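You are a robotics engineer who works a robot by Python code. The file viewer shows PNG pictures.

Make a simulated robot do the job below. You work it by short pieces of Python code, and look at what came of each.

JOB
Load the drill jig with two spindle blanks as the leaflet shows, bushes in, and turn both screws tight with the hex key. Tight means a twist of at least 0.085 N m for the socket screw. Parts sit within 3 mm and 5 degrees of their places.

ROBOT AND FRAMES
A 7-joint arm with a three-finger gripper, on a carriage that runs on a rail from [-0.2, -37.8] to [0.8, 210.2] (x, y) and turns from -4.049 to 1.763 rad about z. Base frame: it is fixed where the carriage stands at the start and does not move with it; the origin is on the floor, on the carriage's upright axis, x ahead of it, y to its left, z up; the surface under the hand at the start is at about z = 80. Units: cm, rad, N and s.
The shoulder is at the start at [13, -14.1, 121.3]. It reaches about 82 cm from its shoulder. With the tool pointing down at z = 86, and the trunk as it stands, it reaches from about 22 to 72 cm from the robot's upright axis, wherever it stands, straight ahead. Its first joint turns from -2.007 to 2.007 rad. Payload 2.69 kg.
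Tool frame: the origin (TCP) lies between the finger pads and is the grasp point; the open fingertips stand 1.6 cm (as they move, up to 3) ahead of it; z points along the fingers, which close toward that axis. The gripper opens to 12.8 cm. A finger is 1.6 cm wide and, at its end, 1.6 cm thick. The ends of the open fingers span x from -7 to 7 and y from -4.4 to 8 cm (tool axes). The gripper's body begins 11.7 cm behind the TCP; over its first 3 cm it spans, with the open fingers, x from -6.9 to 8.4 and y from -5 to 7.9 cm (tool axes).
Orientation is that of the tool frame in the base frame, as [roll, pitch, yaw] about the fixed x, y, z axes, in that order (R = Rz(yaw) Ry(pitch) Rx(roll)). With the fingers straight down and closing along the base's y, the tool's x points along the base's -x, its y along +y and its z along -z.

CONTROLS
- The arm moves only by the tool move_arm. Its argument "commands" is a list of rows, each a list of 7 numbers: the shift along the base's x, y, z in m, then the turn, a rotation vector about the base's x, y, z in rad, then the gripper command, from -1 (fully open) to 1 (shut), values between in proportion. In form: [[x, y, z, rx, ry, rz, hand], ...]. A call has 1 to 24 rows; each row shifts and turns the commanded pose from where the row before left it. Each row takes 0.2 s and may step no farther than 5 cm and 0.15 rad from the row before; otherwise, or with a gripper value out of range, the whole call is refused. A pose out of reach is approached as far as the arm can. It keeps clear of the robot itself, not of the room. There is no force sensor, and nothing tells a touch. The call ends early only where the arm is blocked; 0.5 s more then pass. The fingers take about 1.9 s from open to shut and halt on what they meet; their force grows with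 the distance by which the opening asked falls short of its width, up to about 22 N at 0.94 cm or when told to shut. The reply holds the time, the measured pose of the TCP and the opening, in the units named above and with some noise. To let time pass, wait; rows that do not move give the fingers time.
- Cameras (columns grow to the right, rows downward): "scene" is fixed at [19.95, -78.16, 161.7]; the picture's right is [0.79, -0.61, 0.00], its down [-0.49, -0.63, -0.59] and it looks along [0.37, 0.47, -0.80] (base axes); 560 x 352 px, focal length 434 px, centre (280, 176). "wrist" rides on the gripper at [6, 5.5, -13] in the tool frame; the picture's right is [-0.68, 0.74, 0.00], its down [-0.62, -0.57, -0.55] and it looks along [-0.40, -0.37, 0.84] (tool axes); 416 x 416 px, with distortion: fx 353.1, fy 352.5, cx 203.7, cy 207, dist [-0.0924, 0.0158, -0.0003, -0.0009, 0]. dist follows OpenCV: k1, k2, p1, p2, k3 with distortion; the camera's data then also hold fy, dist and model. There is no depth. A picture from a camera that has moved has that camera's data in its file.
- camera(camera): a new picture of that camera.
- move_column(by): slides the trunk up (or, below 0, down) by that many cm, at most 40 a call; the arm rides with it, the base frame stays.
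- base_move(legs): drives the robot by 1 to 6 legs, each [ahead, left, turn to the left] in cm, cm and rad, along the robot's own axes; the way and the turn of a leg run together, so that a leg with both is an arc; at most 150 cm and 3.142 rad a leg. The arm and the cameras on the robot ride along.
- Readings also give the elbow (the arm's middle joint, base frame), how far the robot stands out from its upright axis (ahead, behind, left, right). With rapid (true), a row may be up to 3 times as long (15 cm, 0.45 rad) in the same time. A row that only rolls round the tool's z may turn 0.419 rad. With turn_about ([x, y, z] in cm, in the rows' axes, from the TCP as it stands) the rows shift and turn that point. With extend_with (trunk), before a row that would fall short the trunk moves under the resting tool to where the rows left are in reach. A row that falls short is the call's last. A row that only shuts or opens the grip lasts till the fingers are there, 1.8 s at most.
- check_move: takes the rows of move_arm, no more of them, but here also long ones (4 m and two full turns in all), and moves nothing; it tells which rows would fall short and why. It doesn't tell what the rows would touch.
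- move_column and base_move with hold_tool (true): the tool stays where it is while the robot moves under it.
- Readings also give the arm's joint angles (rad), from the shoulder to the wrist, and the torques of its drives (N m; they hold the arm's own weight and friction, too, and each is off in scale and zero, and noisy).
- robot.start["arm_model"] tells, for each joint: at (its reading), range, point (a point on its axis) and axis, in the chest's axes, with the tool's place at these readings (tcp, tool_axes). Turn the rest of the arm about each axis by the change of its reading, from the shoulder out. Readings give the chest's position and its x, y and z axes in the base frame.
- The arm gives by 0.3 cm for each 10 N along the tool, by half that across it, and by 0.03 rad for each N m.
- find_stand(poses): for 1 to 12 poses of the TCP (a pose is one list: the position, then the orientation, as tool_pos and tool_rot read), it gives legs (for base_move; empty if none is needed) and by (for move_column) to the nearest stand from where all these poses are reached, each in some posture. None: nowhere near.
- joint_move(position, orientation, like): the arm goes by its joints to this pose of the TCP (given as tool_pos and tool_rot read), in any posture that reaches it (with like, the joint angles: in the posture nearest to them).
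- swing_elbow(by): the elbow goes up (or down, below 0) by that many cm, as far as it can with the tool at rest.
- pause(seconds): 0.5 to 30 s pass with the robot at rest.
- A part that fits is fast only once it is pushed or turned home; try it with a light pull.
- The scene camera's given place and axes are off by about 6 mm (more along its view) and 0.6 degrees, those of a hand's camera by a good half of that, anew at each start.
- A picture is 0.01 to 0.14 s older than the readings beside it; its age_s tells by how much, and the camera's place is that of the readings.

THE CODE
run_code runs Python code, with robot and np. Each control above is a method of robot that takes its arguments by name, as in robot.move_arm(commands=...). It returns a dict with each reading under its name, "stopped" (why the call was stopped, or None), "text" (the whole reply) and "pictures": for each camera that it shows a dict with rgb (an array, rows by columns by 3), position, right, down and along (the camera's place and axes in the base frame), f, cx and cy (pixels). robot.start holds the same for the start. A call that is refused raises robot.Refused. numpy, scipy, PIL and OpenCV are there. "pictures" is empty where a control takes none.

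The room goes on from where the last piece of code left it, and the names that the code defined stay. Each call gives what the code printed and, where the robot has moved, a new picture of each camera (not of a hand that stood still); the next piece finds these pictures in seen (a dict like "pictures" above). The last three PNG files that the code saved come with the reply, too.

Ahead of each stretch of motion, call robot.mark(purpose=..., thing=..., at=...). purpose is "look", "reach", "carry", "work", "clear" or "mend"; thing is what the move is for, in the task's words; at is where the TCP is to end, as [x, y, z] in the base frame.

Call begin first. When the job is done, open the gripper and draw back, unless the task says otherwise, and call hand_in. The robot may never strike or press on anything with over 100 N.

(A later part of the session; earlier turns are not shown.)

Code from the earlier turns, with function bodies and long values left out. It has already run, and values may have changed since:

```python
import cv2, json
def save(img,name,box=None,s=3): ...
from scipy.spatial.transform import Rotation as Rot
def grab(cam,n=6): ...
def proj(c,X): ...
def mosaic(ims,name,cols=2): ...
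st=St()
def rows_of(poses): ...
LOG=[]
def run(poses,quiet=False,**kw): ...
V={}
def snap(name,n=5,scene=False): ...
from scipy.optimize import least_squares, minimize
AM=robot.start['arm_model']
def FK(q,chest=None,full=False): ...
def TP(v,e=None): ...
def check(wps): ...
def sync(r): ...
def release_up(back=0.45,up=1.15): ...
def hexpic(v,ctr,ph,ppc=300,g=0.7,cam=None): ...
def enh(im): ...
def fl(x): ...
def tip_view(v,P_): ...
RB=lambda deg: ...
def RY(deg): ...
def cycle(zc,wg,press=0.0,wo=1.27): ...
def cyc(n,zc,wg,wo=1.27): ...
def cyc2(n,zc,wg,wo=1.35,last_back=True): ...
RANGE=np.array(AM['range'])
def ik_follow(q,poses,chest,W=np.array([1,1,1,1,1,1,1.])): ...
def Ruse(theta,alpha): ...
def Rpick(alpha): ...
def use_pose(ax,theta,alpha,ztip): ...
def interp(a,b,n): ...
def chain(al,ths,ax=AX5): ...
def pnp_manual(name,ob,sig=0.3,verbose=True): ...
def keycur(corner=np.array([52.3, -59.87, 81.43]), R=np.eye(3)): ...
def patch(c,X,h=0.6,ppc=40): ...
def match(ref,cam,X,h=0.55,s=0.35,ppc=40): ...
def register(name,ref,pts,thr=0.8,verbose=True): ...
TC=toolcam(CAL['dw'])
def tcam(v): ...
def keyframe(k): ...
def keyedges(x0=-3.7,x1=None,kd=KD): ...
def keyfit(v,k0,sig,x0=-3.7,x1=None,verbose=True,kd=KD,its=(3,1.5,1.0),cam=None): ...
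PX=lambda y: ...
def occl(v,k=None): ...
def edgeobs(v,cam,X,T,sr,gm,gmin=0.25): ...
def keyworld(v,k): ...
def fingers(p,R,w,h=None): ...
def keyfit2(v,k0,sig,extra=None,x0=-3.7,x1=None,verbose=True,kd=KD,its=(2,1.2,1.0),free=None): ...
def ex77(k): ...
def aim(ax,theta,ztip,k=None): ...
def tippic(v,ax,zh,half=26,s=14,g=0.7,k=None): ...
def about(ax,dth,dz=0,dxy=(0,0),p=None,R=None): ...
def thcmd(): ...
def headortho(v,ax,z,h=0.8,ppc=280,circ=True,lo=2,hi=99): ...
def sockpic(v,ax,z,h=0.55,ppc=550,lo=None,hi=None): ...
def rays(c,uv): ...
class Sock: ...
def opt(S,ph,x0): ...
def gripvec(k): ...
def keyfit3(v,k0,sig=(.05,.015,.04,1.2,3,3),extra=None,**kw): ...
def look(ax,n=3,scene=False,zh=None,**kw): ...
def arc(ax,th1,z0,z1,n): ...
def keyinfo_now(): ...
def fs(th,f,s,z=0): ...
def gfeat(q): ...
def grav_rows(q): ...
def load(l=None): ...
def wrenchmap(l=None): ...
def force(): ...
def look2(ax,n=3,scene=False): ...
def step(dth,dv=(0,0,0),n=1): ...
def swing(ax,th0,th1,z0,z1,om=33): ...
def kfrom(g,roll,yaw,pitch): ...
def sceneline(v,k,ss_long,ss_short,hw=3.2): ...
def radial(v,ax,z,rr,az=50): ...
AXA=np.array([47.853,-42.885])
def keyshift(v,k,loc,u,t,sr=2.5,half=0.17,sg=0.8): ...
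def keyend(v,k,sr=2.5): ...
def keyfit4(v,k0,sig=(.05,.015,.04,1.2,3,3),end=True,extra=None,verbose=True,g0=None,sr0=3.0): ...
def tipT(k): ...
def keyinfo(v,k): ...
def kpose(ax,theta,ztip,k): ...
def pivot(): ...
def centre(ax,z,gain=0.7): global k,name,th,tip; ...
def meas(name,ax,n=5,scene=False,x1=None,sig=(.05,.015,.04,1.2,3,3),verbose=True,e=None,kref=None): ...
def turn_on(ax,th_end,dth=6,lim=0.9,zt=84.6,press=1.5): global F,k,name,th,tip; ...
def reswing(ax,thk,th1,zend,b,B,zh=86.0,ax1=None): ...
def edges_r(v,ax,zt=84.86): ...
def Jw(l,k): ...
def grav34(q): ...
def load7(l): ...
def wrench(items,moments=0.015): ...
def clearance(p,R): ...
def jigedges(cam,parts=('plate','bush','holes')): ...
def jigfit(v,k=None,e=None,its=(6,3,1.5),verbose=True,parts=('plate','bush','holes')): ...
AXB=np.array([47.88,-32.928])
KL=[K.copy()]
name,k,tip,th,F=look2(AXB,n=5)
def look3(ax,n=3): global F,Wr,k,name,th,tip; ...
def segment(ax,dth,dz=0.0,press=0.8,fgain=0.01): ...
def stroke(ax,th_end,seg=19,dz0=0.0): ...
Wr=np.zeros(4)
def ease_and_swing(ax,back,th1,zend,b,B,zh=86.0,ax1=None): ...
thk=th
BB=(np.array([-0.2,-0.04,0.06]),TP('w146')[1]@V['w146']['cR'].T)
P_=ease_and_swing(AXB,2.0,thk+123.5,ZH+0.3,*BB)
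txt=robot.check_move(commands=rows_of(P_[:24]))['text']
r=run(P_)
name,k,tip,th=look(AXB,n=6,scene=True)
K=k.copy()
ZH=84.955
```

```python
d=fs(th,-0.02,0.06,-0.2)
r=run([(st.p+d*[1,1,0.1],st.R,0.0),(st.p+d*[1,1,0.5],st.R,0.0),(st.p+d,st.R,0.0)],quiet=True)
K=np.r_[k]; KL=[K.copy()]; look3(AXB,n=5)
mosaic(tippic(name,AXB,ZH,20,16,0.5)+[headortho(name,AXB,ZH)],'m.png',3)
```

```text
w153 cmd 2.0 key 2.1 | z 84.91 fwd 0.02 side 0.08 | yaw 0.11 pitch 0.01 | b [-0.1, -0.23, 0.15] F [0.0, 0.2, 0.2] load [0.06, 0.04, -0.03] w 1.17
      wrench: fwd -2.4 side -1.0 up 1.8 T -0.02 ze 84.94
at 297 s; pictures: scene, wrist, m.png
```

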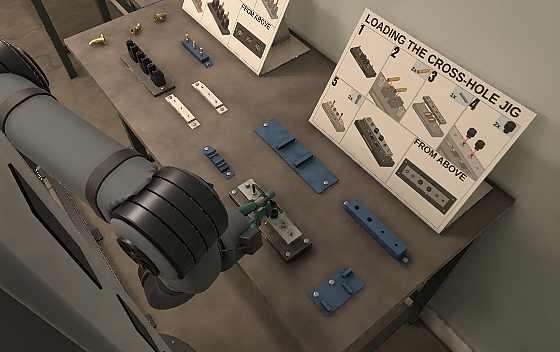

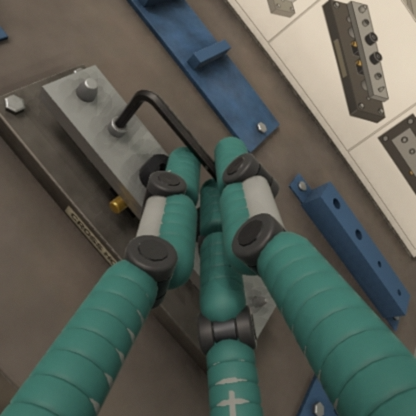

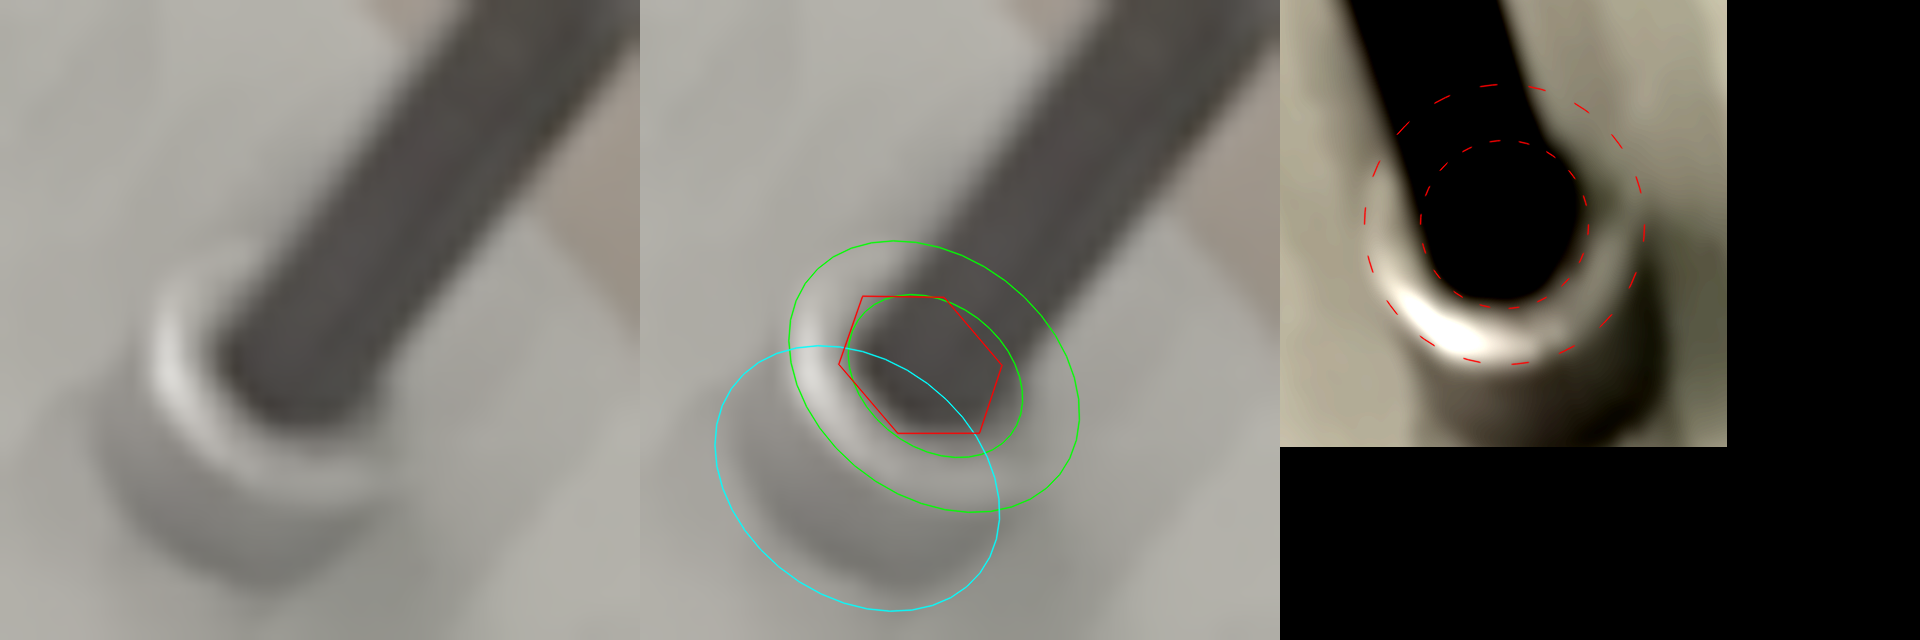

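```python
d=fs(th,-0.01,-0.015,-0.2)
r=run([(st.p+d*[1,1,0.5],st.R,0.0),(st.p+d,st.R,0.0)],quiet=True)
look3(AXB,n=5)
mosaic(tippic(name,AXB,ZH,20,16,0.5)+[headortho(name,AXB,ZH)],'m.png',3)
```

```text
w154 cmd 2.0 key 1.6 | z 84.89 fwd -0.00 side 0.06 | yaw 0.35 pitch -0.29 | b [-0.16, -0.26, 0.28] F [0.7, -1.6, 3.9] load [0.0, 0.96, -0.17] w 1.21
      wrench: fwd 0.5 side -1.6 up 4.1 T -0.06 ze 84.89
at 298 s; pictures: scene, wrist, m.png
```

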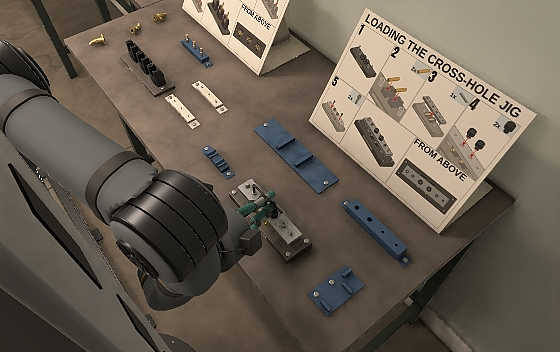

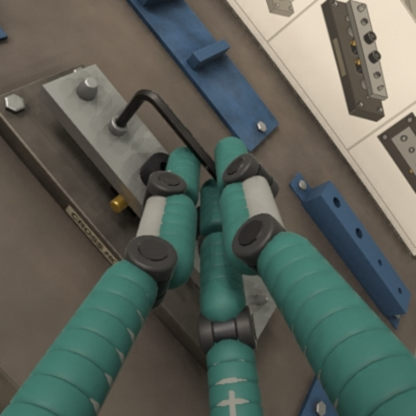

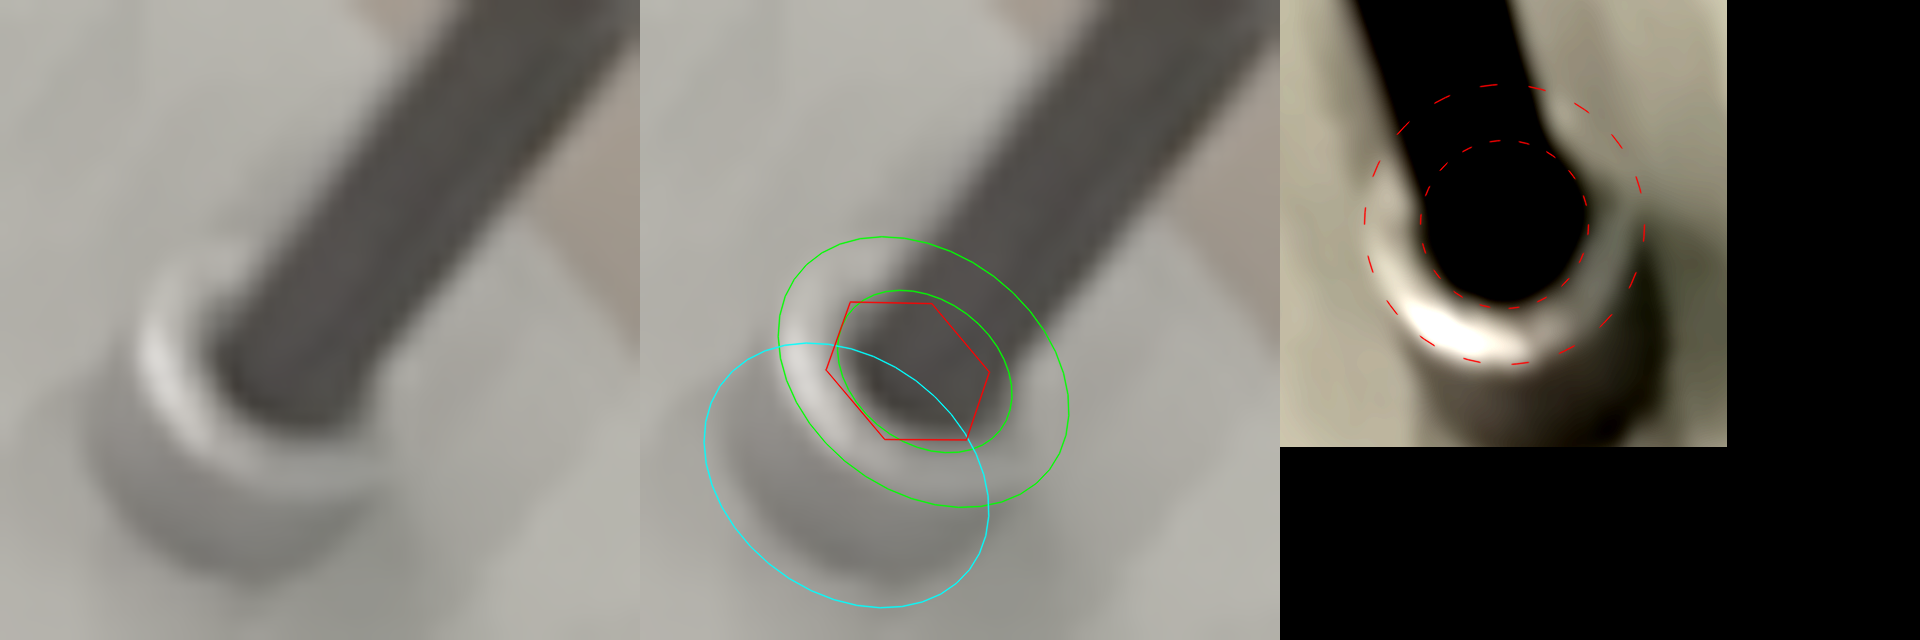

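```python
S=Sock('w151',AXB,ZH)
# leave out the pixels that the key covers
km=np.zeros((416,416),np.uint8)
for cv_ in keycur(*keyframe(V['w151']['k'])): cv2.polylines(km,[proj(TC,cv_).astype(np.int32)],False,1,4)
S.m&=km[S.box[1]:S.box[1]+S.n,S.box[0]:S.box[0]+S.n]==0
for ph in range(0,60,6):
    o=minimize(lambda x:S.fit(ph,x[0],x[1],a=0.27,ch=0.055,dep=0.36,sg=0.8,cone=True),[0,0],method='Nelder-Mead',options=dict(initial_simplex=[[0,0],[.02,0],[0,.02]],xatol=3e-3,fatol=.01,maxfev=30)); print(ph,round(o.fun,2),o.x.round(3).tolist(),end=' | ')
mosaic([sockpic('w151',AXB,ZH),sockpic('w125',AXA,84.86)],'m.png',2)
```

```text
0 4.69 [-0.005, 0.017] | 6 4.79 [0.001, 0.027] | 12 4.72 [0.0, 0.024] | 18 4.73 [0.007, 0.034] | 24 4.58 [0.011, 0.031] | 30 4.31 [0.016, 0.017] | 36 4.11 [0.025, 0.013] | 42 4.12 [0.023, 0.019] | 48 4.26 [0.014, 0.015] | 54 4.53 [0.003, 0.014] |
at 298 s; pictures: m.png
```

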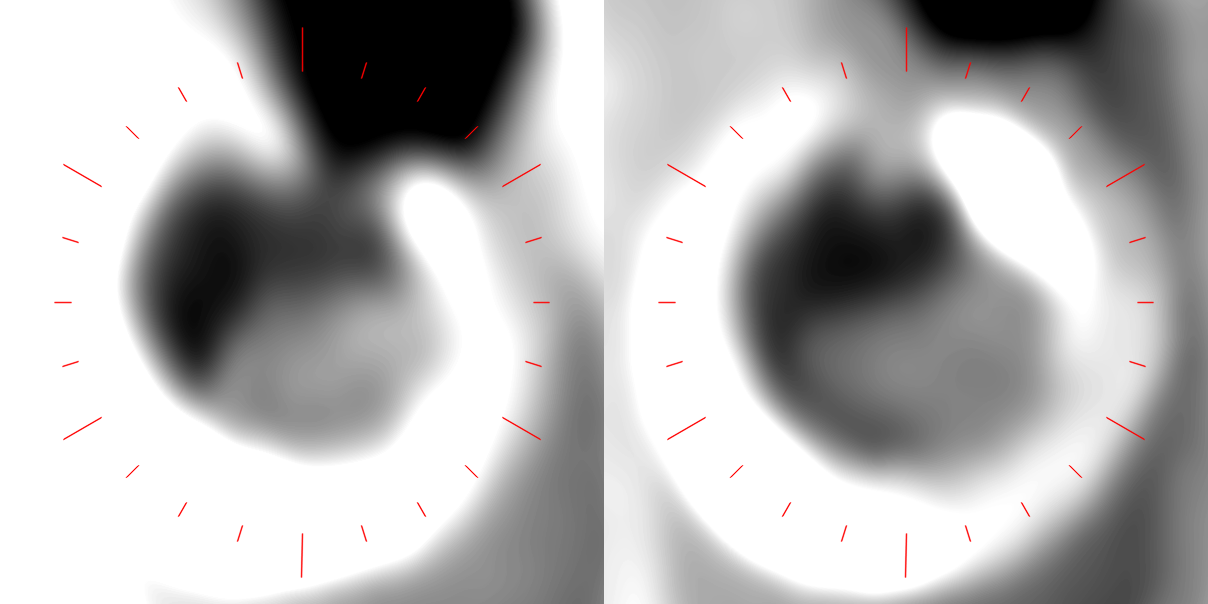

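```python
a=step(3.0,fs(th,0.0,-0.04,0.16))[0]
r=run([a,(a[0]+[0,0,-0.08],a[1],0.0),(a[0]+[0,0,-0.16],a[1],0.0)],quiet=True)
look3(AXB,n=5)
mosaic(tippic(name,AXB,ZH,20,16,0.5)+[headortho(name,AXB,ZH)],'m.png',3)
```

```text
w155 cmd 5.0 key 5.0 | z 84.69 fwd -0.01 side 0.03 | yaw 0.30 pitch 0.24 | b [-0.12, -0.23, 0.14] F [0.2, 0.1, 1.2] load [0.13, 0.3, -0.07] w 1.21
      wrench: fwd -1.9 side -0.7 up 2.5 T -0.04 ze 84.68
at 299 s; pictures: scene, wrist, m.png
```

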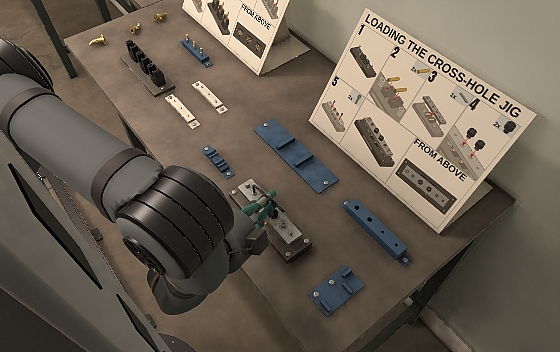

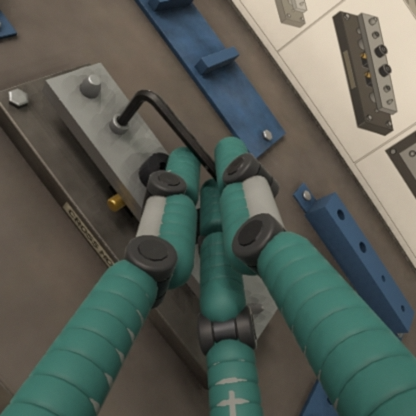

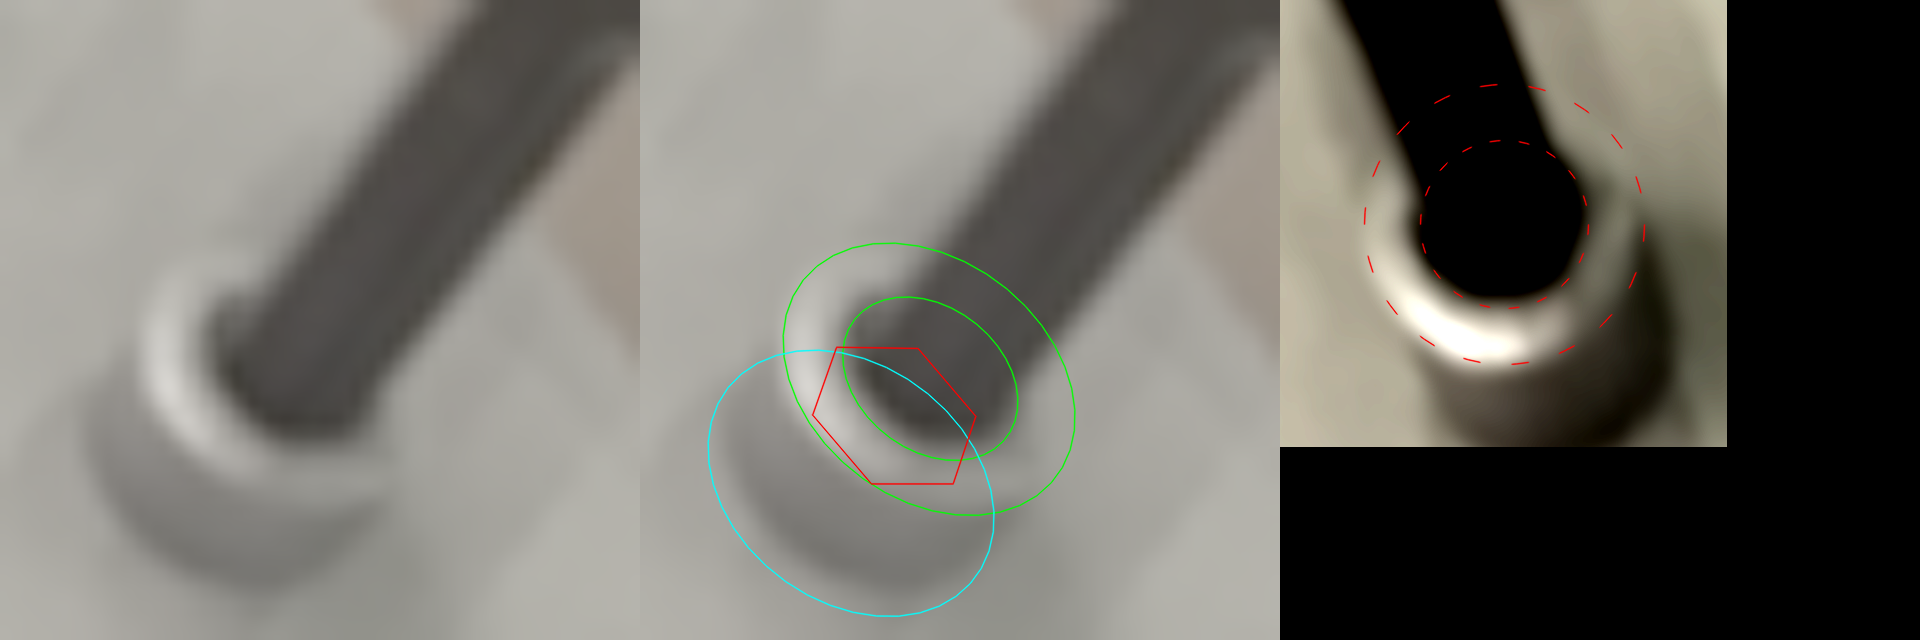

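```python
Wr=np.array([0,F[1],F[2],0]); K=KL[0].copy()
ok=stroke(AXB,-47,13)
print(st.last['joint angles'])
mosaic(tippic(name,AXB,ZH,20,16,0.5)+[headortho(name,AXB,ZH)],'m.png',3)
```

```text
w156 cmd -8.2 key -7.0 | z 84.66 fwd 0.03 side 0.05 | yaw -0.79 pitch -0.10 | b [0.02, -0.22, 0.13] F [-0.3, -0.2, -1.8] load [-0.32, -0.42, 0.09] w 1.17
      wrench: fwd -5.4 side -3.2 up 1.7 T 0.04 ze 84.70
w157 cmd -21.1 key -20.1 | z 84.67 fwd 0.01 side 0.05 | yaw -0.95 pitch -0.33 | b [0.04, -0.22, 0.1] F [0.2, -2.0, 0.6] load [-0.33, 0.25, 0.01] w 1.17
      wrench: fwd 0.7 side -2.3 up 0.6 T -0.01 ze 84.68
w158 cmd -34.1 key -34.0 | z 84.63 fwd -0.09 side 0.00 | yaw 0.22 pitch 0.30 | b [-0.12, -0.14, 0.13] F [0.1, -1.5, 0.3] load [-0.18, 0.17, 0.0] w 1.2
      wrench: fwd 0.0 side -2.4 up 0.5 T -0.07 ze 84.50
w159 cmd -47.0 key -47.4 | z 84.63 fwd -0.09 side -0.00 | yaw 0.25 pitch 0.64 | b [-0.09, -0.03, 0.19] F [0.3, -3.5, 0.8] load [0.04, 0.46, 0.05] w 1.2
      wrench: fwd 3.7 side -2.1 up -1.4 T -0.04 ze 84.51
halt
[-0.401, 2.054, 2.438, 2.473, 0.065, -2.749, 1.335]
at 303 s; pictures: scene, wrist, m.png
```

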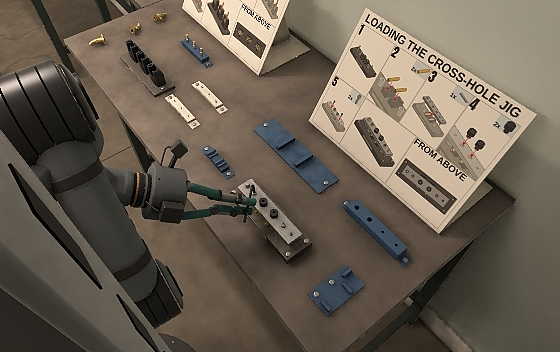

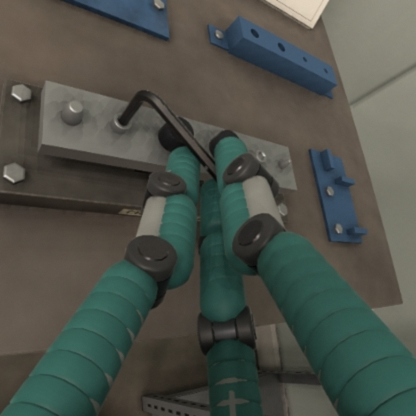

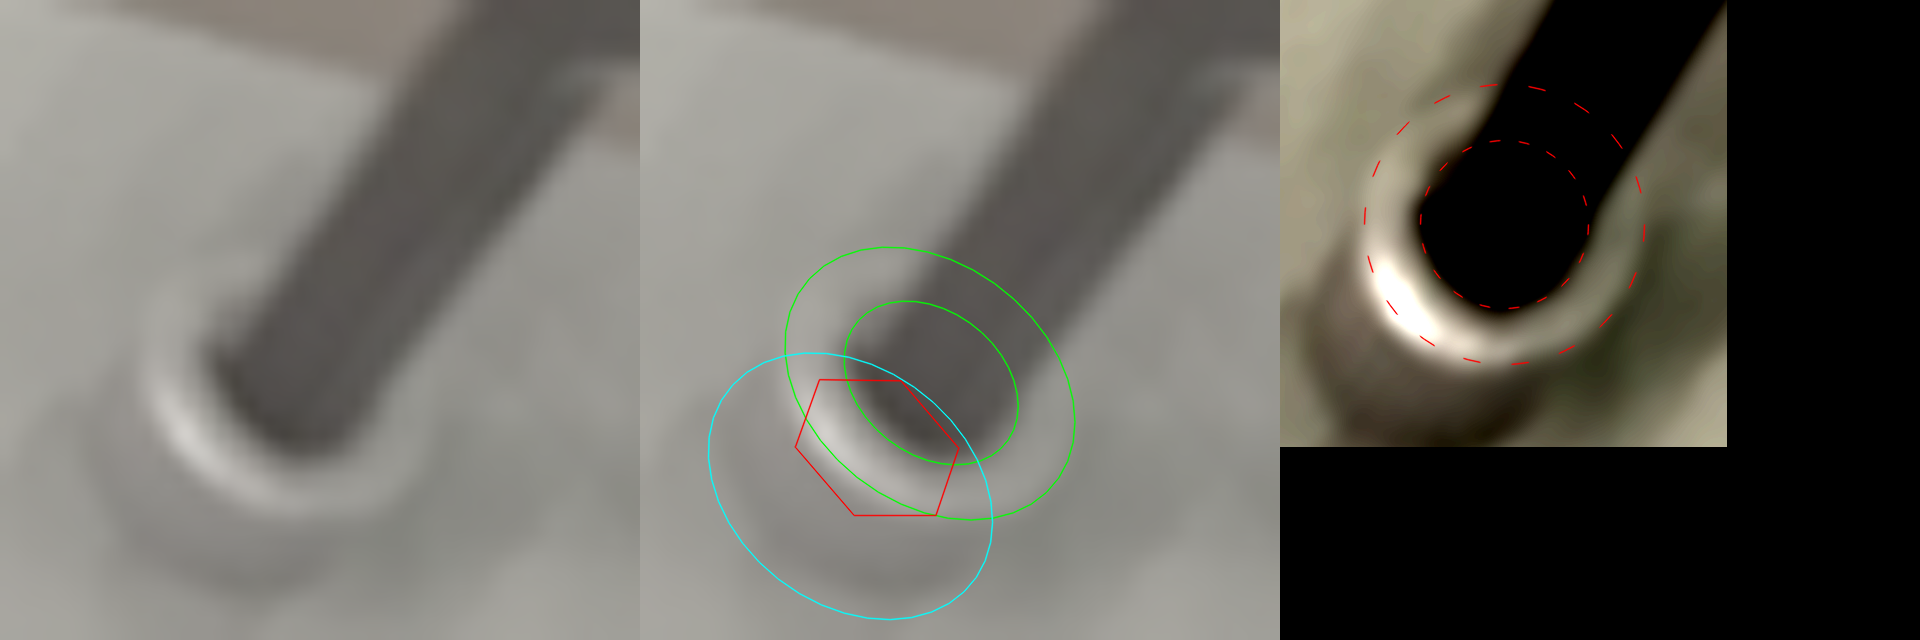

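```python
print(st.last['text'])
for l in LOG[-7:]: print(l['joint angles'],l['elbow'],l['chest position'][2],load7(l).round(1))
q=np.array(st.last['joint angles']); ch=st.last['chest position']
P_,Q,Ts=FK(q,ch,True); print([t[0].round(1).tolist() for t in Ts])
for d in (-20,-40,-60,-74): print(d,robot.check_move(commands=rows_of(step(d,n=12)))['text'][:200])
o=ik_follow(q,[(a,b) for a,b,_ in step(-74,n=12)],ch)
for qq,e,s,el,wr in o: print(qq.round(2),round(e,3),round(s,2),el.round(0),wr.round(0))
save(grab('scene',2)['rgb'],'s.png',s=2)
```

```text
time_s: 303.0
tool_pos: [42.77, -35.46, 88.53]
tool_rot: [2.057, -0.119, 1.007]
grip_width: 1.2
joint angles: [-0.401, 2.054, 2.438, 2.473, 0.065, -2.749, 1.335]
joint torques: [-1.24, -1.51, -1.1, 6.47, -1.58, -0.92, 0.08]
elbow: [18.96, -46.83, 100.35]
joints allow a turn about the tool's z of: [0.524, -4.363]
trunk travel left (down, up): [-86.5, 12.5]
robot x, y, heading: [-0.03, -37.03, -0.001]
stands out: [46.1, 21.8, 268.4, 21.8]
chest position: [-0.21, -37.02, 124.62]
chest axes: [[1.0, -0.0034, 0.0005], [0.0034, 1.0, -0.0005], [-0.0005, 0.0005, 1.0]]
[-0.796, 2.073, 1.517, 2.066, -1.044, -1.307, 1.58] [25.37, -53.88, 124.36] 126.47 [-0.2 -0.5  0.8 -0.4  0.1  0.  -0. ]
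[-0.792, 2.077, 1.525, 2.063, -1.047, -1.311, 1.58] [25.23, -53.56, 124.07] 126.47 [-0.6 -0.5  1.7 -0.1  0.   1.  -0.2]
[-0.761, 2.037, 1.515, 2.021, -1.127, -1.274, 1.623] [25.38, -53.9, 124.4] 126.47 [ 0.2 -0.9  0.5 -0.6  0.1  0.3 -0.1]
[-0.841, 2.131, 1.576, 2.189, -0.787, -1.457, 1.466] [24.43, -53.12, 122.86] 126.46 [-0.9 -1.2  0.6  0.6 -0.3 -0.4  0.1]
[-0.817, 2.105, 1.731, 2.347, -0.419, -1.836, 1.421] [24.11, -52.64, 118.3] 126.47 [-1.5 -0.7  1.2  0.7 -0.3  0.3  0. ]
[-0.541, 1.953, 2.079, 2.484, -0.117, -2.367, 1.367] [23.04, -52.15, 108.78] 125.52 [-0.6 -1.2  1.1  0.4 -0.2  0.2  0. ]
[-0.401, 2.054, 2.438, 2.473, 0.065, -2.749, 1.335] [18.96, -46.83, 100.35] 124.62 [-1.8 -1.5  1.1  0.9  0.   0.5  0. ]
[[5.8, -37.0, 114.6], [20.2, -30.9, 122.6], [20.2, -30.9, 124.6], [18.9, -46.7, 100.4], [19.6, -38.8, 98.5], [20.9, -23.3, 101.6], [26.3, -26.2, 98.4]]
-20 would fall short: row 9 (row 9: joint 2, 6 at its end (1 is at the shoulder); short by 0.4 cm and 0.035 rad; another posture of the arm reaches the last pose; with extend_with the robot looks for a pl
-40 would fall short: row 5, 6, 7, 8, 9, 10, 11, 12 (row 5: joint 2, 6 at its end (1 is at the shoulder); short by 0.4 cm and 0.07 rad; another posture of the arm reaches the last pose; with extend_with t
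-60 would fall short: row 3, 4, 5, 6, 7, 8, 9, 10, 11, 12 (row 3: joint 2, 6 at its end (1 is at the shoulder); short by 0.3 cm and 0.035 rad; another posture of the arm reaches the last pose; with extend
-74 would fall short: row 3, 4, 5, 6, 7, 8, 9, 10, 11, 12 (row 3: joint 2, 6 at its end (1 is at the shoulder); short by 0.7 cm and 0.105 rad; another posture of the arm reaches the last pose; with extend
[-0.43  2.19  2.54  2.43  0.09 -2.8   1.34] 0.0 0.23 [ 18. -44.  99.] [ 22. -21. 101.]
[-0.48  2.35  2.63  2.38  0.12 -2.86  1.34] 0.0 0.26 [ 16. -40.  98.] [ 23. -18. 101.]
[-0.46  2.35  2.63  2.35  0.13 -2.86  1.41] 0.086 0.27 [ 16. -40.  98.] [ 24. -18. 101.]
[-0.44  2.35  2.63  2.32  0.14 -2.86  1.48] 0.172 0.27 [ 16. -41.  98.] [ 24. -18. 100.]
[-0.42  2.35  2.63  2.3   0.16 -2.86  1.54] 0.258 0.27 [ 16. -41.  98.] [ 25. -19. 100.]
[-0.4   2.35  2.63  2.29  0.18 -2.86  1.61] 0.344 0.27 [ 16. -41.  98.] [ 25. -19.  99.]
[-0.37  2.35  2.63  2.28  0.2  -2.86  1.67] 0.429 0.27 [ 16. -41.  98.] [ 25. -20.  99.]
[-0.35  2.35  2.63  2.27  0.23 -2.86  1.73] 0.514 0.27 [ 16. -42.  98.] [ 26. -20.  99.]
[-0.32  2.35  2.63  2.26  0.26 -2.86  1.8 ] 0.597 0.26 [ 16. -42.  98.] [ 26. -21.  99.]
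[-0.29  2.35  2.63  2.27  0.3  -2.86  1.86] 0.679 0.26 [ 16. -42.  98.] [ 27. -21.  98.]
[-0.21  2.35  2.63  2.34  0.34 -2.86  1.84] 0.764 0.27 [ 16. -42.  98.] [ 26. -21.  96.]
[-0.18  2.35  2.63  2.34  0.39 -2.86  1.92] 0.841 0.26 [ 16. -42.  98.] [ 27. -21.  97.]
at 303 s; pictures: scene, wrist, s.png
```

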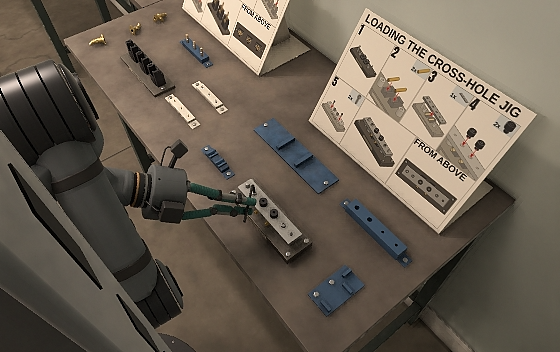

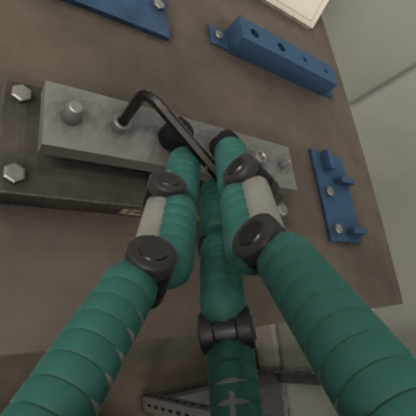

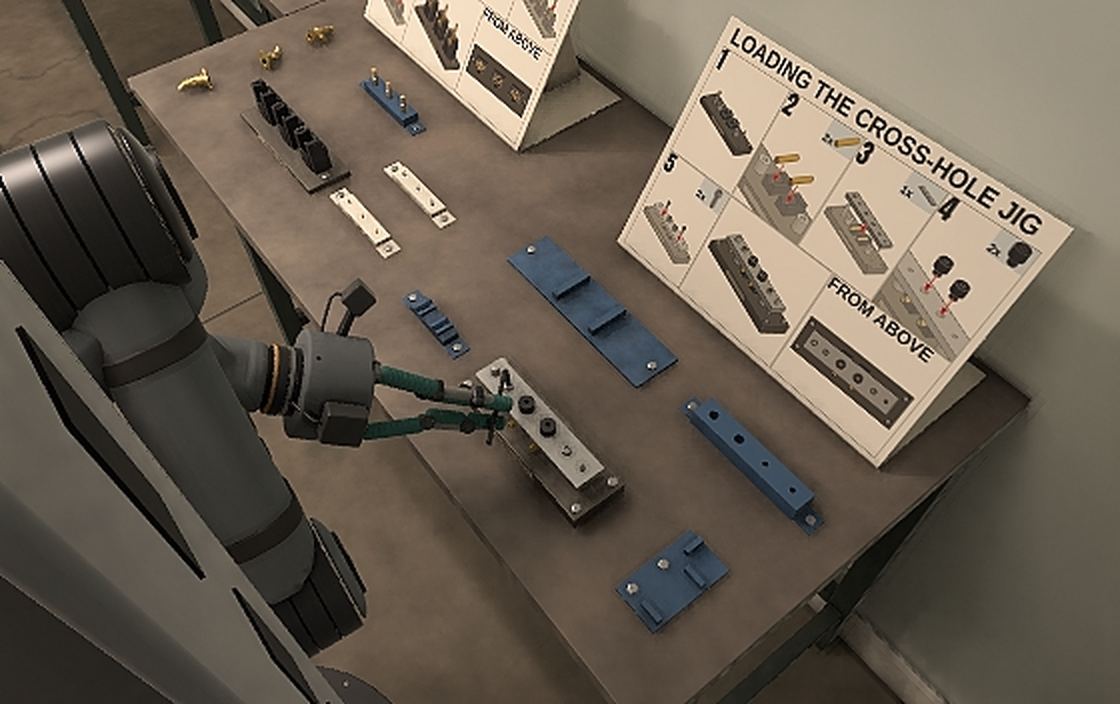

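```python
thk=th; K=KL[0].copy()
robot.mark(purpose='mend',thing='hex key: out of the near screw for a better arm posture',at=[float(x) for x in (st.p+[0,0,9]).round(1)])
E=step(1.5,fs(thcmd(),0.02,-0.05,0.05))[0]
P_=[E,(E[0]+[0,0,0.25],E[1],0.0),(E[0]+[0,0,0.6],E[1],0.0)]
print(robot.check_move(commands=rows_of(P_))['text'])
r=run(P_,quiet=True); Rkeep=st.R.copy()
r=robot.move_column(by=9); sync(r); print(r['text'])
snap('wl',3); k=keyfit4('wl',K); print((k-K).round(2))
```

```text
every row is in reach
time_s: 305.7
tool_pos: [42.84, -35.55, 98.14]
tool_rot: [2.061, -0.125, 1.043]
grip_width: 1.2
joint angles: [-0.389, 1.993, 2.403, 2.508, 0.091, -2.773, 1.372]
joint torques: [0.29, 0.34, -2.65, 5.77, -1.52, -1.64, -0.03]
elbow: [19.31, -47.83, 110.23]
trunk travel left (down, up): [-95.5, 3.5]
robot x, y, heading: [-0.03, -37.03, -0.001]
stands out: [46.3, 21.8, 268.4, 21.8]
chest position: [-0.1, -37.21, 133.73]
chest axes: [[1.0, -0.0033, -0.0001], [0.0033, 1.0, -0.0001], [0.0001, 0.0001, 1.0]]
wl k [4.78, 0.41, 3.31, 32.43, 14.09, 7.91] grip [4.97, 0.33, 1.93] tip [4.33, -2.373, 5.01] res [0.0, 0.1, 0.0, -0.0, -0.0, -0.1, -0.0, 0.0, -0.0, 0.0, -0.0, 0.0]
[ 0.    0.03 -0.07  1.55 -0.81 -0.36]
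at 306 s; pictures: scene, wrist
```

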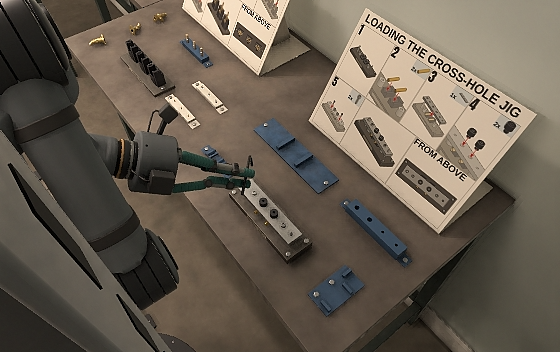

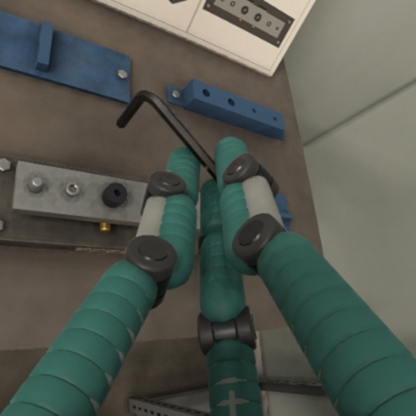

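```python
K=k.copy(); q0=np.array(st.last['joint angles']); ch=np.array(st.last['chest position'])
st.b=np.array([-0.12,-0.04,0.06]); st.B=BB[1]
TH1=thk+3.5; tgt=aim(AXB,TH1,94.6); print(TH1,tgt[0])
cands={}
for nm,g in (('q2<0',[0.4,-1.8,1.5,2.2,1.9,-1.1,2.6]),('q2>0',[-1.8,2.0,1.45,2.1,0.9,-1.7,2.2]),('q2>0b',[-1.9,1.8,1.55,2.1,0.9,-1.7,2.2])):
    o=ik_follow(np.array(g),[tgt]*3,ch); q1=o[-1][0]; cands[nm]=q1; print(nm,q1.round(2),round(o[-1][1],4),'elbow',o[-1][3].round(0),'wrist',o[-1][4].round(0))
    path=[FK(q0+(q1-q0)*t,ch,True) for t in np.linspace(0,1,9)]
    print('   tool',[p[0].round(0).tolist() for p in path]); print('   elbow',[p[2][3][0].round(0).tolist() for p in path])
    o=ik_follow(q1,[kpose(AXB,t,93.7,K) for t in range(-45,-126,-10)],ch)
    for qq,e,s,el,wr in o[::2]: print('     ',qq.round(2),round(e,3),round(s,2),el.round(0))
```

```text
-43.89563346349442 [ 42.97 -35.69  98.46]
q2<0 [ 0.46 -1.96  1.44  2.31  1.82 -1.08  2.74] 0.0 elbow [ 22. -15. 134.] wrist [ 21. -25. 113.]
   tool [[43.0, -35.0, 98.0], [39.0, -32.0, 90.0], [34.0, -35.0, 85.0], [33.0, -42.0, 83.0], [37.0, -48.0, 84.0], [43.0, -50.0, 88.0], [47.0, -47.0, 92.0], [47.0, -42.0, 96.0], [43.0, -36.0, 98.0]]
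   elbow [[20.0, -48.0, 110.0], [28.0, -51.0, 112.0], [36.0, -51.0, 115.0], [43.0, -46.0, 118.0], [47.0, -39.0, 121.0], [47.0, -30.0, 124.0], [42.0, -22.0, 127.0], [33.0, -17.0, 131.0], [22.0, -15.0, 134.0]]
      [ 0.44 -1.95  1.46  2.27  1.84 -1.07  2.73] 0.0 0.3 [ 22. -15. 133.]
      [ 0.19 -1.58  1.4   2.1   2.23 -0.99  2.38] 0.0 0.32 [ 26. -12. 135.]
      [ 0.   -1.2   1.38  1.88  2.59 -1.11  2.14] 0.0 0.33 [ 32. -10. 136.]
      [-0.22 -0.72  1.4   1.66  2.83 -1.29  2.03] 0.0 0.3 [ 38. -10. 135.]
      [-1.05  0.61  1.47  1.33  2.84 -1.51  1.91] 0.057 0.24 [ 38. -12. 132.]
q2>0 [-1.86  2.03  1.41  2.26  0.83 -1.88  2.47] 0.0 elbow [ 30. -27. 135.] wrist [ 21. -25. 113.]
   tool [[43.0, -35.0, 98.0], [40.0, -33.0, 94.0], [38.0, -32.0, 91.0], [36.0, -33.0, 89.0], [35.0, -34.0, 88.0], [36.0, -36.0, 89.0], [38.0, -37.0, 91.0], [40.0, -37.0, 94.0], [43.0, -36.0, 98.0]]
   elbow [[20.0, -48.0, 110.0], [22.0, -48.0, 112.0], [24.0, -47.0, 115.0], [27.0, -46.0, 118.0], [29.0, -43.0, 121.0], [31.0, -40.0, 124.0], [32.0, -36.0, 128.0], [31.0, -31.0, 131.0], [30.0, -27.0, 135.0]]
      [-1.86  2.01  1.44  2.23  0.86 -1.87  2.48] 0.0 0.32 [ 30. -26. 134.]
      [-1.81  1.58  1.4   2.1   1.32 -1.46  2.48] 0.0 0.32 [ 30. -15. 135.]
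      [-1.64  1.24  1.38  1.86  1.83 -1.21  2.18] 0.0 0.29 [ 31. -10. 136.]
      [-1.42  0.97  1.43  1.53  2.4  -1.3   1.9 ] 0.0 0.28 [ 34.  -9. 134.]
      [-0.99  0.53  1.39  1.56  2.66 -1.29  1.97] 0.128 0.26 [ 40. -11. 135.]
q2>0b [-1.88  2.04  1.41  2.25  0.83 -1.86  2.46] 0.0 elbow [ 30. -27. 135.] wrist [ 21. -25. 113.]
   tool [[43.0, -35.0, 98.0], [40.0, -33.0, 94.0], [38.0, -32.0, 91.0], [36.0, -33.0, 89.0], [35.0, -34.0, 88.0], [36.0, -36.0, 89.0], [38.0, -37.0, 91.0], [40.0, -37.0, 94.0], [43.0, -36.0, 98.0]]
   elbow [[20.0, -48.0, 110.0], [22.0, -48.0, 112.0], [24.0, -47.0, 115.0], [27.0, -46.0, 118.0], [29.0, -43.0, 121.0], [31.0, -40.0, 124.0], [31.0, -36.0, 128.0], [31.0, -31.0, 131.0], [30.0, -27.0, 135.0]]
      [-1.89  2.02  1.44  2.22  0.85 -1.85  2.47] 0.0 0.32 [ 30. -26. 134.]
      [-1.83  1.6   1.4   2.09  1.32 -1.45  2.46] 0.0 0.32 [ 30. -15. 135.]
      [-1.65  1.25  1.38  1.85  1.83 -1.21  2.17] 0.0 0.29 [ 31. -10. 136.]
      [-1.43  0.99  1.43  1.53  2.4  -1.3   1.9 ] 0.0 0.28 [ 34.  -9. 134.]
      [-0.99  0.53  1.39  1.55  2.66 -1.3   1.97] 0.127 0.26 [ 40. -11. 135.]
at 306 s; pictures: none, as the robot has not moved
```

```python
robot.mark(purpose='mend',thing='hex key: elbow up for the next strokes',at=[float(x) for x in tgt[0].round(1)])
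try:
    r=robot.joint_move(position=[float(x) for x in tgt[0]],orientation=[float(x) for x in Rot.from_matrix(tgt[1]).as_euler('xyz')],like=[float(x) for x in cands['q2>0']])
    sync(r); print(r['text'])
    if np.linalg.norm(st.p-tgt[0])<0.5: st.p,st.R=tgt[0].copy(),tgt[1].copy()
except robot.Refused as e: print('refused',e)
```

```text
refused it found no way there; nothing moved
at 306 s; pictures: scene, wrist
```

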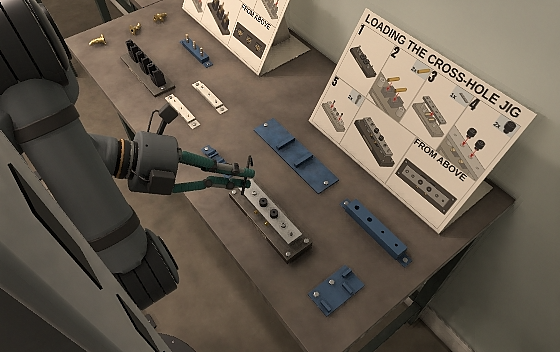

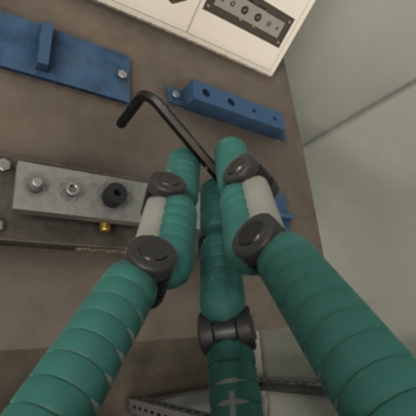

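```python
def selfmotion(q,pose,ch,q1s):
    out=[]
    for a in q1s:
        q=q.copy(); q[0]=a
        def f(x):
            P_,Q=FK(np.r_[a,x],ch); return np.r_[(P_-pose[0])/30,Rot.from_matrix(Q@pose[1].T).as_rotvec()]
        o=least_squares(f,q[1:]); q=np.r_[a,o.x]; el=FK(q,ch,True)[2][3][0]
        out.append(q); print('  ',q.round(2),'%.3f'%np.linalg.norm(o.fun),el.round(0))
    return out
P0=FK(q0,ch)
for dz in (0,-6):
    print(dz); selfmotion(q0,(P0[0]+[0,0,dz],P0[1]),ch,np.arange(-0.39,-1.95,-0.15))
print('other way'); _=selfmotion(q0,P0,ch,np.arange(-0.39,0.9,0.2))
```

```text
0
   [-0.39  1.99  2.4   2.51  0.09 -2.77  1.37] 0.000 [ 20. -48. 110.]
   [-0.54  2.38  2.32  2.53 -0.28 -2.26  0.93] 0.000 [ 14. -47. 112.]
   [-0.69  3.02  2.27  2.54 -0.56 -1.61  0.39] 0.000 [  4. -41. 113.]
   [-0.84  3.74  2.3   2.53 -0.52 -1.06 -0.19] 0.000 [ -2. -30. 112.]
   [-0.99  4.19  2.37  2.52 -0.28 -0.89 -0.61] 0.000 [ -3. -23. 111.]
   [-1.14  4.46  2.47  2.49 -0.11 -0.91 -0.8 ] 0.000 [ -2. -20. 109.]
   [-1.29  4.65  2.57  2.45 -0.03 -0.96 -0.86] 0.000 [ -2. -19. 108.]
   [-1.44  4.8   2.66  2.4  -0.01 -1.01 -0.86] 0.000 [ -2. -19. 107.]
   [-1.59  4.92  2.75  2.34 -0.01 -1.06 -0.83] 0.000 [ -2. -20. 106.]
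   [-1.74  5.04  2.84  2.28 -0.03 -1.1  -0.79] 0.000 [ -2. -21. 105.]
   [-1.89  5.14  2.92  2.22 -0.07 -1.14 -0.73] 0.000 [ -2. -22. 105.]
-6
   [-0.39  2.    2.42  2.25 -0.06 -2.48  1.36] 0.000 [ 20. -48. 110.]
   [-0.54  2.38  2.35  2.27 -0.35 -2.09  1.03] 0.000 [ 15. -46. 111.]
   [-0.69  3.02  2.31  2.27 -0.67 -1.47  0.54] 0.000 [  5. -41. 112.]
   [-0.84  3.74  2.33  2.27 -0.74 -0.89 -0.  ] 0.000 [ -1. -30. 111.]
   [-0.99  4.19  2.4   2.25 -0.52 -0.66 -0.46] 0.000 [ -2. -23. 110.]
   [-1.14  4.46  2.48  2.23 -0.32 -0.64 -0.72] 0.000 [ -2. -20. 109.]
   [-1.29  4.65  2.56  2.19 -0.22 -0.67 -0.81] 0.000 [ -2. -19. 108.]
   [-1.44  4.8   2.65  2.15 -0.19 -0.72 -0.82] 0.000 [ -2. -19. 107.]
   [-1.59  4.92  2.73  2.1  -0.19 -0.77 -0.79] 0.000 [ -2. -20. 106.]
   [-1.74  5.04  2.81  2.04 -0.21 -0.81 -0.74] 0.000 [ -3. -21. 105.]
   [-1.89  5.14  2.89  1.98 -0.25 -0.85 -0.68] 0.000 [ -3. -22. 105.]
other way
   [-0.39  1.99  2.4   2.51  0.09 -2.77  1.37] 0.000 [ 20. -48. 110.]
   [-0.19  1.77  2.53  2.46  0.41 -3.14  1.66] 0.023 [ 21. -48. 108.]
   [ 0.01  1.58  2.64  2.4   0.39 -3.14  1.6 ] 0.044 [ 21. -48. 107.]
   [ 0.21  1.39  2.76  2.32  0.37 -3.14  1.55] 0.045 [ 21. -48. 106.]
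   [ 0.41  1.21  2.88  2.24  0.35 -3.14  1.51] 0.026 [ 20. -48. 105.]
   [ 0.61  1.05  2.99  2.15  0.15 -2.95  1.28] 0.000 [ 19. -47. 105.]
   [ 0.81  0.92  3.08  2.06 -0.06 -2.7   1.02] 0.000 [ 17. -47. 105.]
at 306 s; pictures: none, as the robot has not moved
```

```python
tgt=aim(AXB,TH1,92.5); q1=ik_follow(cands['q2>0'],[tgt]*3,ch)[-1][0]
def legs(qm):
    return [FK(a+(b-a)*t,ch) for a,b in ((q0,qm),(qm,q1)) for t in np.linspace(0,1,7)]
def cost(qm):
    L_=legs(qm); P=np.array([p for p,R in L_]); ang=np.array([Rot.from_matrix(R@tgt[1].T).magnitude() for p,R in L_])
    return np.r_[np.maximum(0,95.5-P[:,2])*0.5,np.linalg.norm(P-tgt[0],axis=1)*0.04,ang*0.6,(qm-(q0+q1)/2)*1.5,np.maximum(0,qm-RANGE[:,1]+0.12)*20,np.maximum(0,RANGE[:,0]+0.12-qm)*20]
qm=least_squares(cost,(q0+q1)/2).x; print(q0.round(2),qm.round(2),q1.round(2))
for p,R in legs(qm): print(p.round(1),(p+R@tipT(K)).round(1),round(Rot.from_matrix(R@tgt[1].T).magnitude(),2))
pm,Rm=FK(qm,ch)
```

```text
[-0.39  1.99  2.4   2.51  0.09 -2.77  1.37] [-1.12  2.02  1.68  2.43  0.34 -2.47  2.07] [-1.85  2.02  1.49  2.19  0.83 -1.89  2.47]
[ 42.8 -35.4  98.2] [ 48.1 -32.8  94.4] 0.06
[ 41.8 -34.9  96.7] [ 46.8 -32.   92.8] 0.07
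[ 41.1 -35.   95.8] [ 45.9 -31.9  91.8] 0.12
[ 40.9 -35.6  95.4] [ 45.5 -32.2  91.4] 0.16
[ 41.3 -36.3  95.7] [ 45.8 -32.9  91.7] 0.19
[ 42.3 -37.   96.8] [ 46.8 -33.5  92.8] 0.22
[ 43.8 -37.5  98.6] [ 48.4 -33.9  94.7] 0.24
[ 43.8 -37.5  98.6] [ 48.4 -33.9  94.7] 0.24
[ 43.2 -37.1  96.9] [ 47.6 -33.6  92.9] 0.22
[ 42.8 -37.   95.9] [ 47.2 -33.6  91.7] 0.2
[ 42.7 -36.9  95.4] [ 47.1 -33.6  91.1] 0.17
[ 42.7 -36.8  95.4] [ 47.2 -33.6  91.1] 0.13
[ 42.8 -36.4  95.7] [ 47.6 -33.4  91.6] 0.07
[ 43.  -35.7  96.4] [ 48.  -32.9  92.5] 0.0
at 306 s; pictures: none, as the robot has not moved
```

```python
def jmove(p,R,q):
    r=robot.joint_move(position=[float(x) for x in p],orientation=[float(x) for x in Rot.from_matrix(R).as_euler('xyz')],like=[float(x) for x in q]); sync(r)
    print(r['time_s'],r['tool_pos'],r['joint angles'],r['elbow'],r['chest position'],r['stopped'])
    if np.linalg.norm(st.p-p)<0.5: st.p,st.R=np.array(p,float),R.copy()
    return r
robot.mark(purpose='mend',thing='hex key: elbow up for the next strokes',at=[float(x) for x in tgt[0].round(1)])
try:
    r=jmove(pm,Rm,qm)
    if not r['stopped'] and np.abs(np.array(r['joint angles'])-qm).max()<0.6: r=jmove(*tgt,q1)
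except robot.Refused as e: print('refused',e)
```

```text
refused it found no way there; nothing moved
at 306 s; pictures: scene, wrist
```

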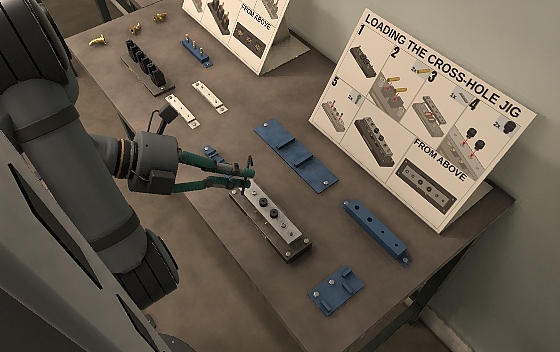

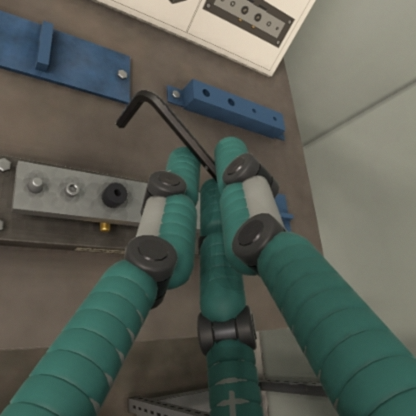

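```python
def wrist_of(p,R): return p+R@(np.array(AM['tool_axes'],float)@(np.array(AM['point'][5])-np.array(AM['tcp'])))
def trial(wps,n=8,q=q0):
    P=[];a=(st.p,st.R)
    for b in wps: P+=interp(a,b,n); a=b
    o=ik_follow(q,P,ch)
    for (qq,e,s,el,wr) in o[n//2-1::n//2]: print('   ',qq.round(2),round(e,3),round(s,2),'el',el.round(0),'wr',wr.round(0))
    print('  ',check(wps)[:170])
def kp(x,y,t,z): return kpose(np.array([x,y]),t,z,K)
print('A'); trial([kp(54,-42,-35,92),kp(56,-38,-70,92),kp(47.88,-32.93,-70,90),kp(47.88,-32.93,-44,88)])
print('B'); trial([kp(58,-38,-44,92),kp(56,-30,-50,92),kp(47.88,-32.93,-44,88)])
print('C'); trial([kp(60,-33,-44,92),kp(47.88,-32.93,-44,88)])
print('D'); trial([kp(50,-36,-15,92),kp(58,-34,-35,92),kp(47.88,-32.93,-44,88)])
```

```text
A
    [ 0.22  1.6   2.5   2.45 -0.27 -2.26  0.81] 0.0 0.13 el [ 18. -54. 109.] wr [ 23. -32. 111.]
    [ 0.63  1.74  2.57  2.41 -0.43 -1.53  0.09] 0.0 0.2 el [ 10. -55. 108.] wr [ 26. -39. 110.]
    [ 0.17  2.05  2.7   2.34 -0.33 -2.08  0.55] 0.0 0.3 el [ 16. -47. 106.] wr [ 30. -29. 110.]
    [-0.15  2.34  2.7   2.3  -0.24 -2.32  0.9 ] 0.163 0.33 el [ 16. -42. 106.] wr [ 30. -23. 109.]
    [-0.29  2.34  2.7   2.28 -0.02 -2.62  1.21] 0.113 0.29 el [ 17. -41. 106.] wr [ 27. -20. 109.]
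    [-0.4   2.34  2.7   2.22  0.19 -2.81  1.51] 0.097 0.26 el [ 17. -40. 106.] wr [ 25. -18. 108.]
    [-0.34  2.14  2.63  2.25  0.14 -2.74  1.42] 0.0 0.23 el [ 18. -43. 107.] wr [ 24. -20. 107.]
    [-0.25  1.82  2.45  2.29  0.04 -2.55  1.4 ] 0.0 0.13 el [ 21. -49. 109.] wr [ 21. -26. 106.]
   would fall short: row 2, 3 (row 2: joint 2, 3 at its end (1 is at the shoulder); short by 2.6 cm and 0.209 rad; another posture of the arm reaches the last pose; with ext
B
    [ 0.18  1.74  2.67  2.37 -0.27 -2.28  0.73] 0.0 0.21 el [ 18. -49. 107.] wr [ 26. -28. 111.]
    [ 0.17  2.22  2.68  2.35 -0.41 -1.72  0.21] 0.0 0.32 el [ 14. -47. 106.] wr [ 31. -31. 110.]
    [-0.07  2.33  2.7   2.34 -0.38 -1.91  0.39] 0.0 0.35 el [ 16. -43. 106.] wr [ 31. -25. 110.]
    [-0.23  2.33  2.7   2.31 -0.34 -2.09  0.61] 0.056 0.35 el [ 17. -41. 106.] wr [ 28. -21. 110.]
    [-0.3   2.32  2.57  2.32 -0.32 -2.1   0.75] 0.0 0.32 el [ 15. -44. 108.] wr [ 26. -23. 108.]
    [-0.47  2.32  2.33  2.32 -0.32 -2.06  0.99] 0.0 0.26 el [ 15. -48. 111.] wr [ 21. -26. 106.]
   would fall short: row 2, 3 (row 2: joint 2, 3 at its end (1 is at the shoulder); short by 3.1 cm and 0.035 rad; another posture of the arm reaches the last pose; with ext
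C
    [ 0.03  1.95  2.69  2.36 -0.31 -2.22  0.66] 0.0 0.26 el [ 18. -46. 106.] wr [ 27. -25. 111.]
    [ 0.01  2.29  2.69  2.31 -0.44 -1.72  0.28] 0.07 0.33 el [ 15. -44. 106.] wr [ 31. -27. 110.]
    [-0.17  2.31  2.56  2.33 -0.41 -1.87  0.54] 0.0 0.32 el [ 14. -45. 108.] wr [ 27. -26. 108.]
    [-0.48  2.35  2.33  2.32 -0.34 -2.03  0.97] 0.0 0.27 el [ 14. -48. 111.] wr [ 21. -26. 106.]
   would fall short: row 1, 2 (row 1: joint 2, 3 at its end (1 is at the shoulder); short by 2.1 cm and 0.017 rad; another posture of the arm reaches the last pose; with ext
D
    [-0.13  1.45  2.18  2.53  0.02 -2.56  1.41] 0.0 0.03 el [ 27. -56. 114.] wr [ 21. -33. 111.]
    [ 0.16  0.87  1.97  2.5  -0.07 -2.3   1.46] 0.0 0.21 el [ 34. -61. 119.] wr [ 23. -43. 110.]
    [-0.51  1.33  1.73  2.42  0.26 -2.35  1.99] 0.0 0.17 el [ 39. -50. 126.] wr [ 26. -37. 110.]
    [-0.91  1.31  1.57  2.29  0.65 -2.16  2.41] 0.0 0.31 el [ 42. -36. 130.] wr [ 30. -31. 110.]
    [-1.13  1.51  1.67  2.26  0.82 -2.29  2.55] 0.0 0.27 el [ 39. -33. 127.] wr [ 26. -28. 108.]
    [-1.36  1.66  1.77  2.21  1.   -2.36  2.72] 0.0 0.24 el [ 35. -30. 125.] wr [ 21. -26. 106.]
   every row is in reach
at 306 s; pictures: scene, wrist
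```

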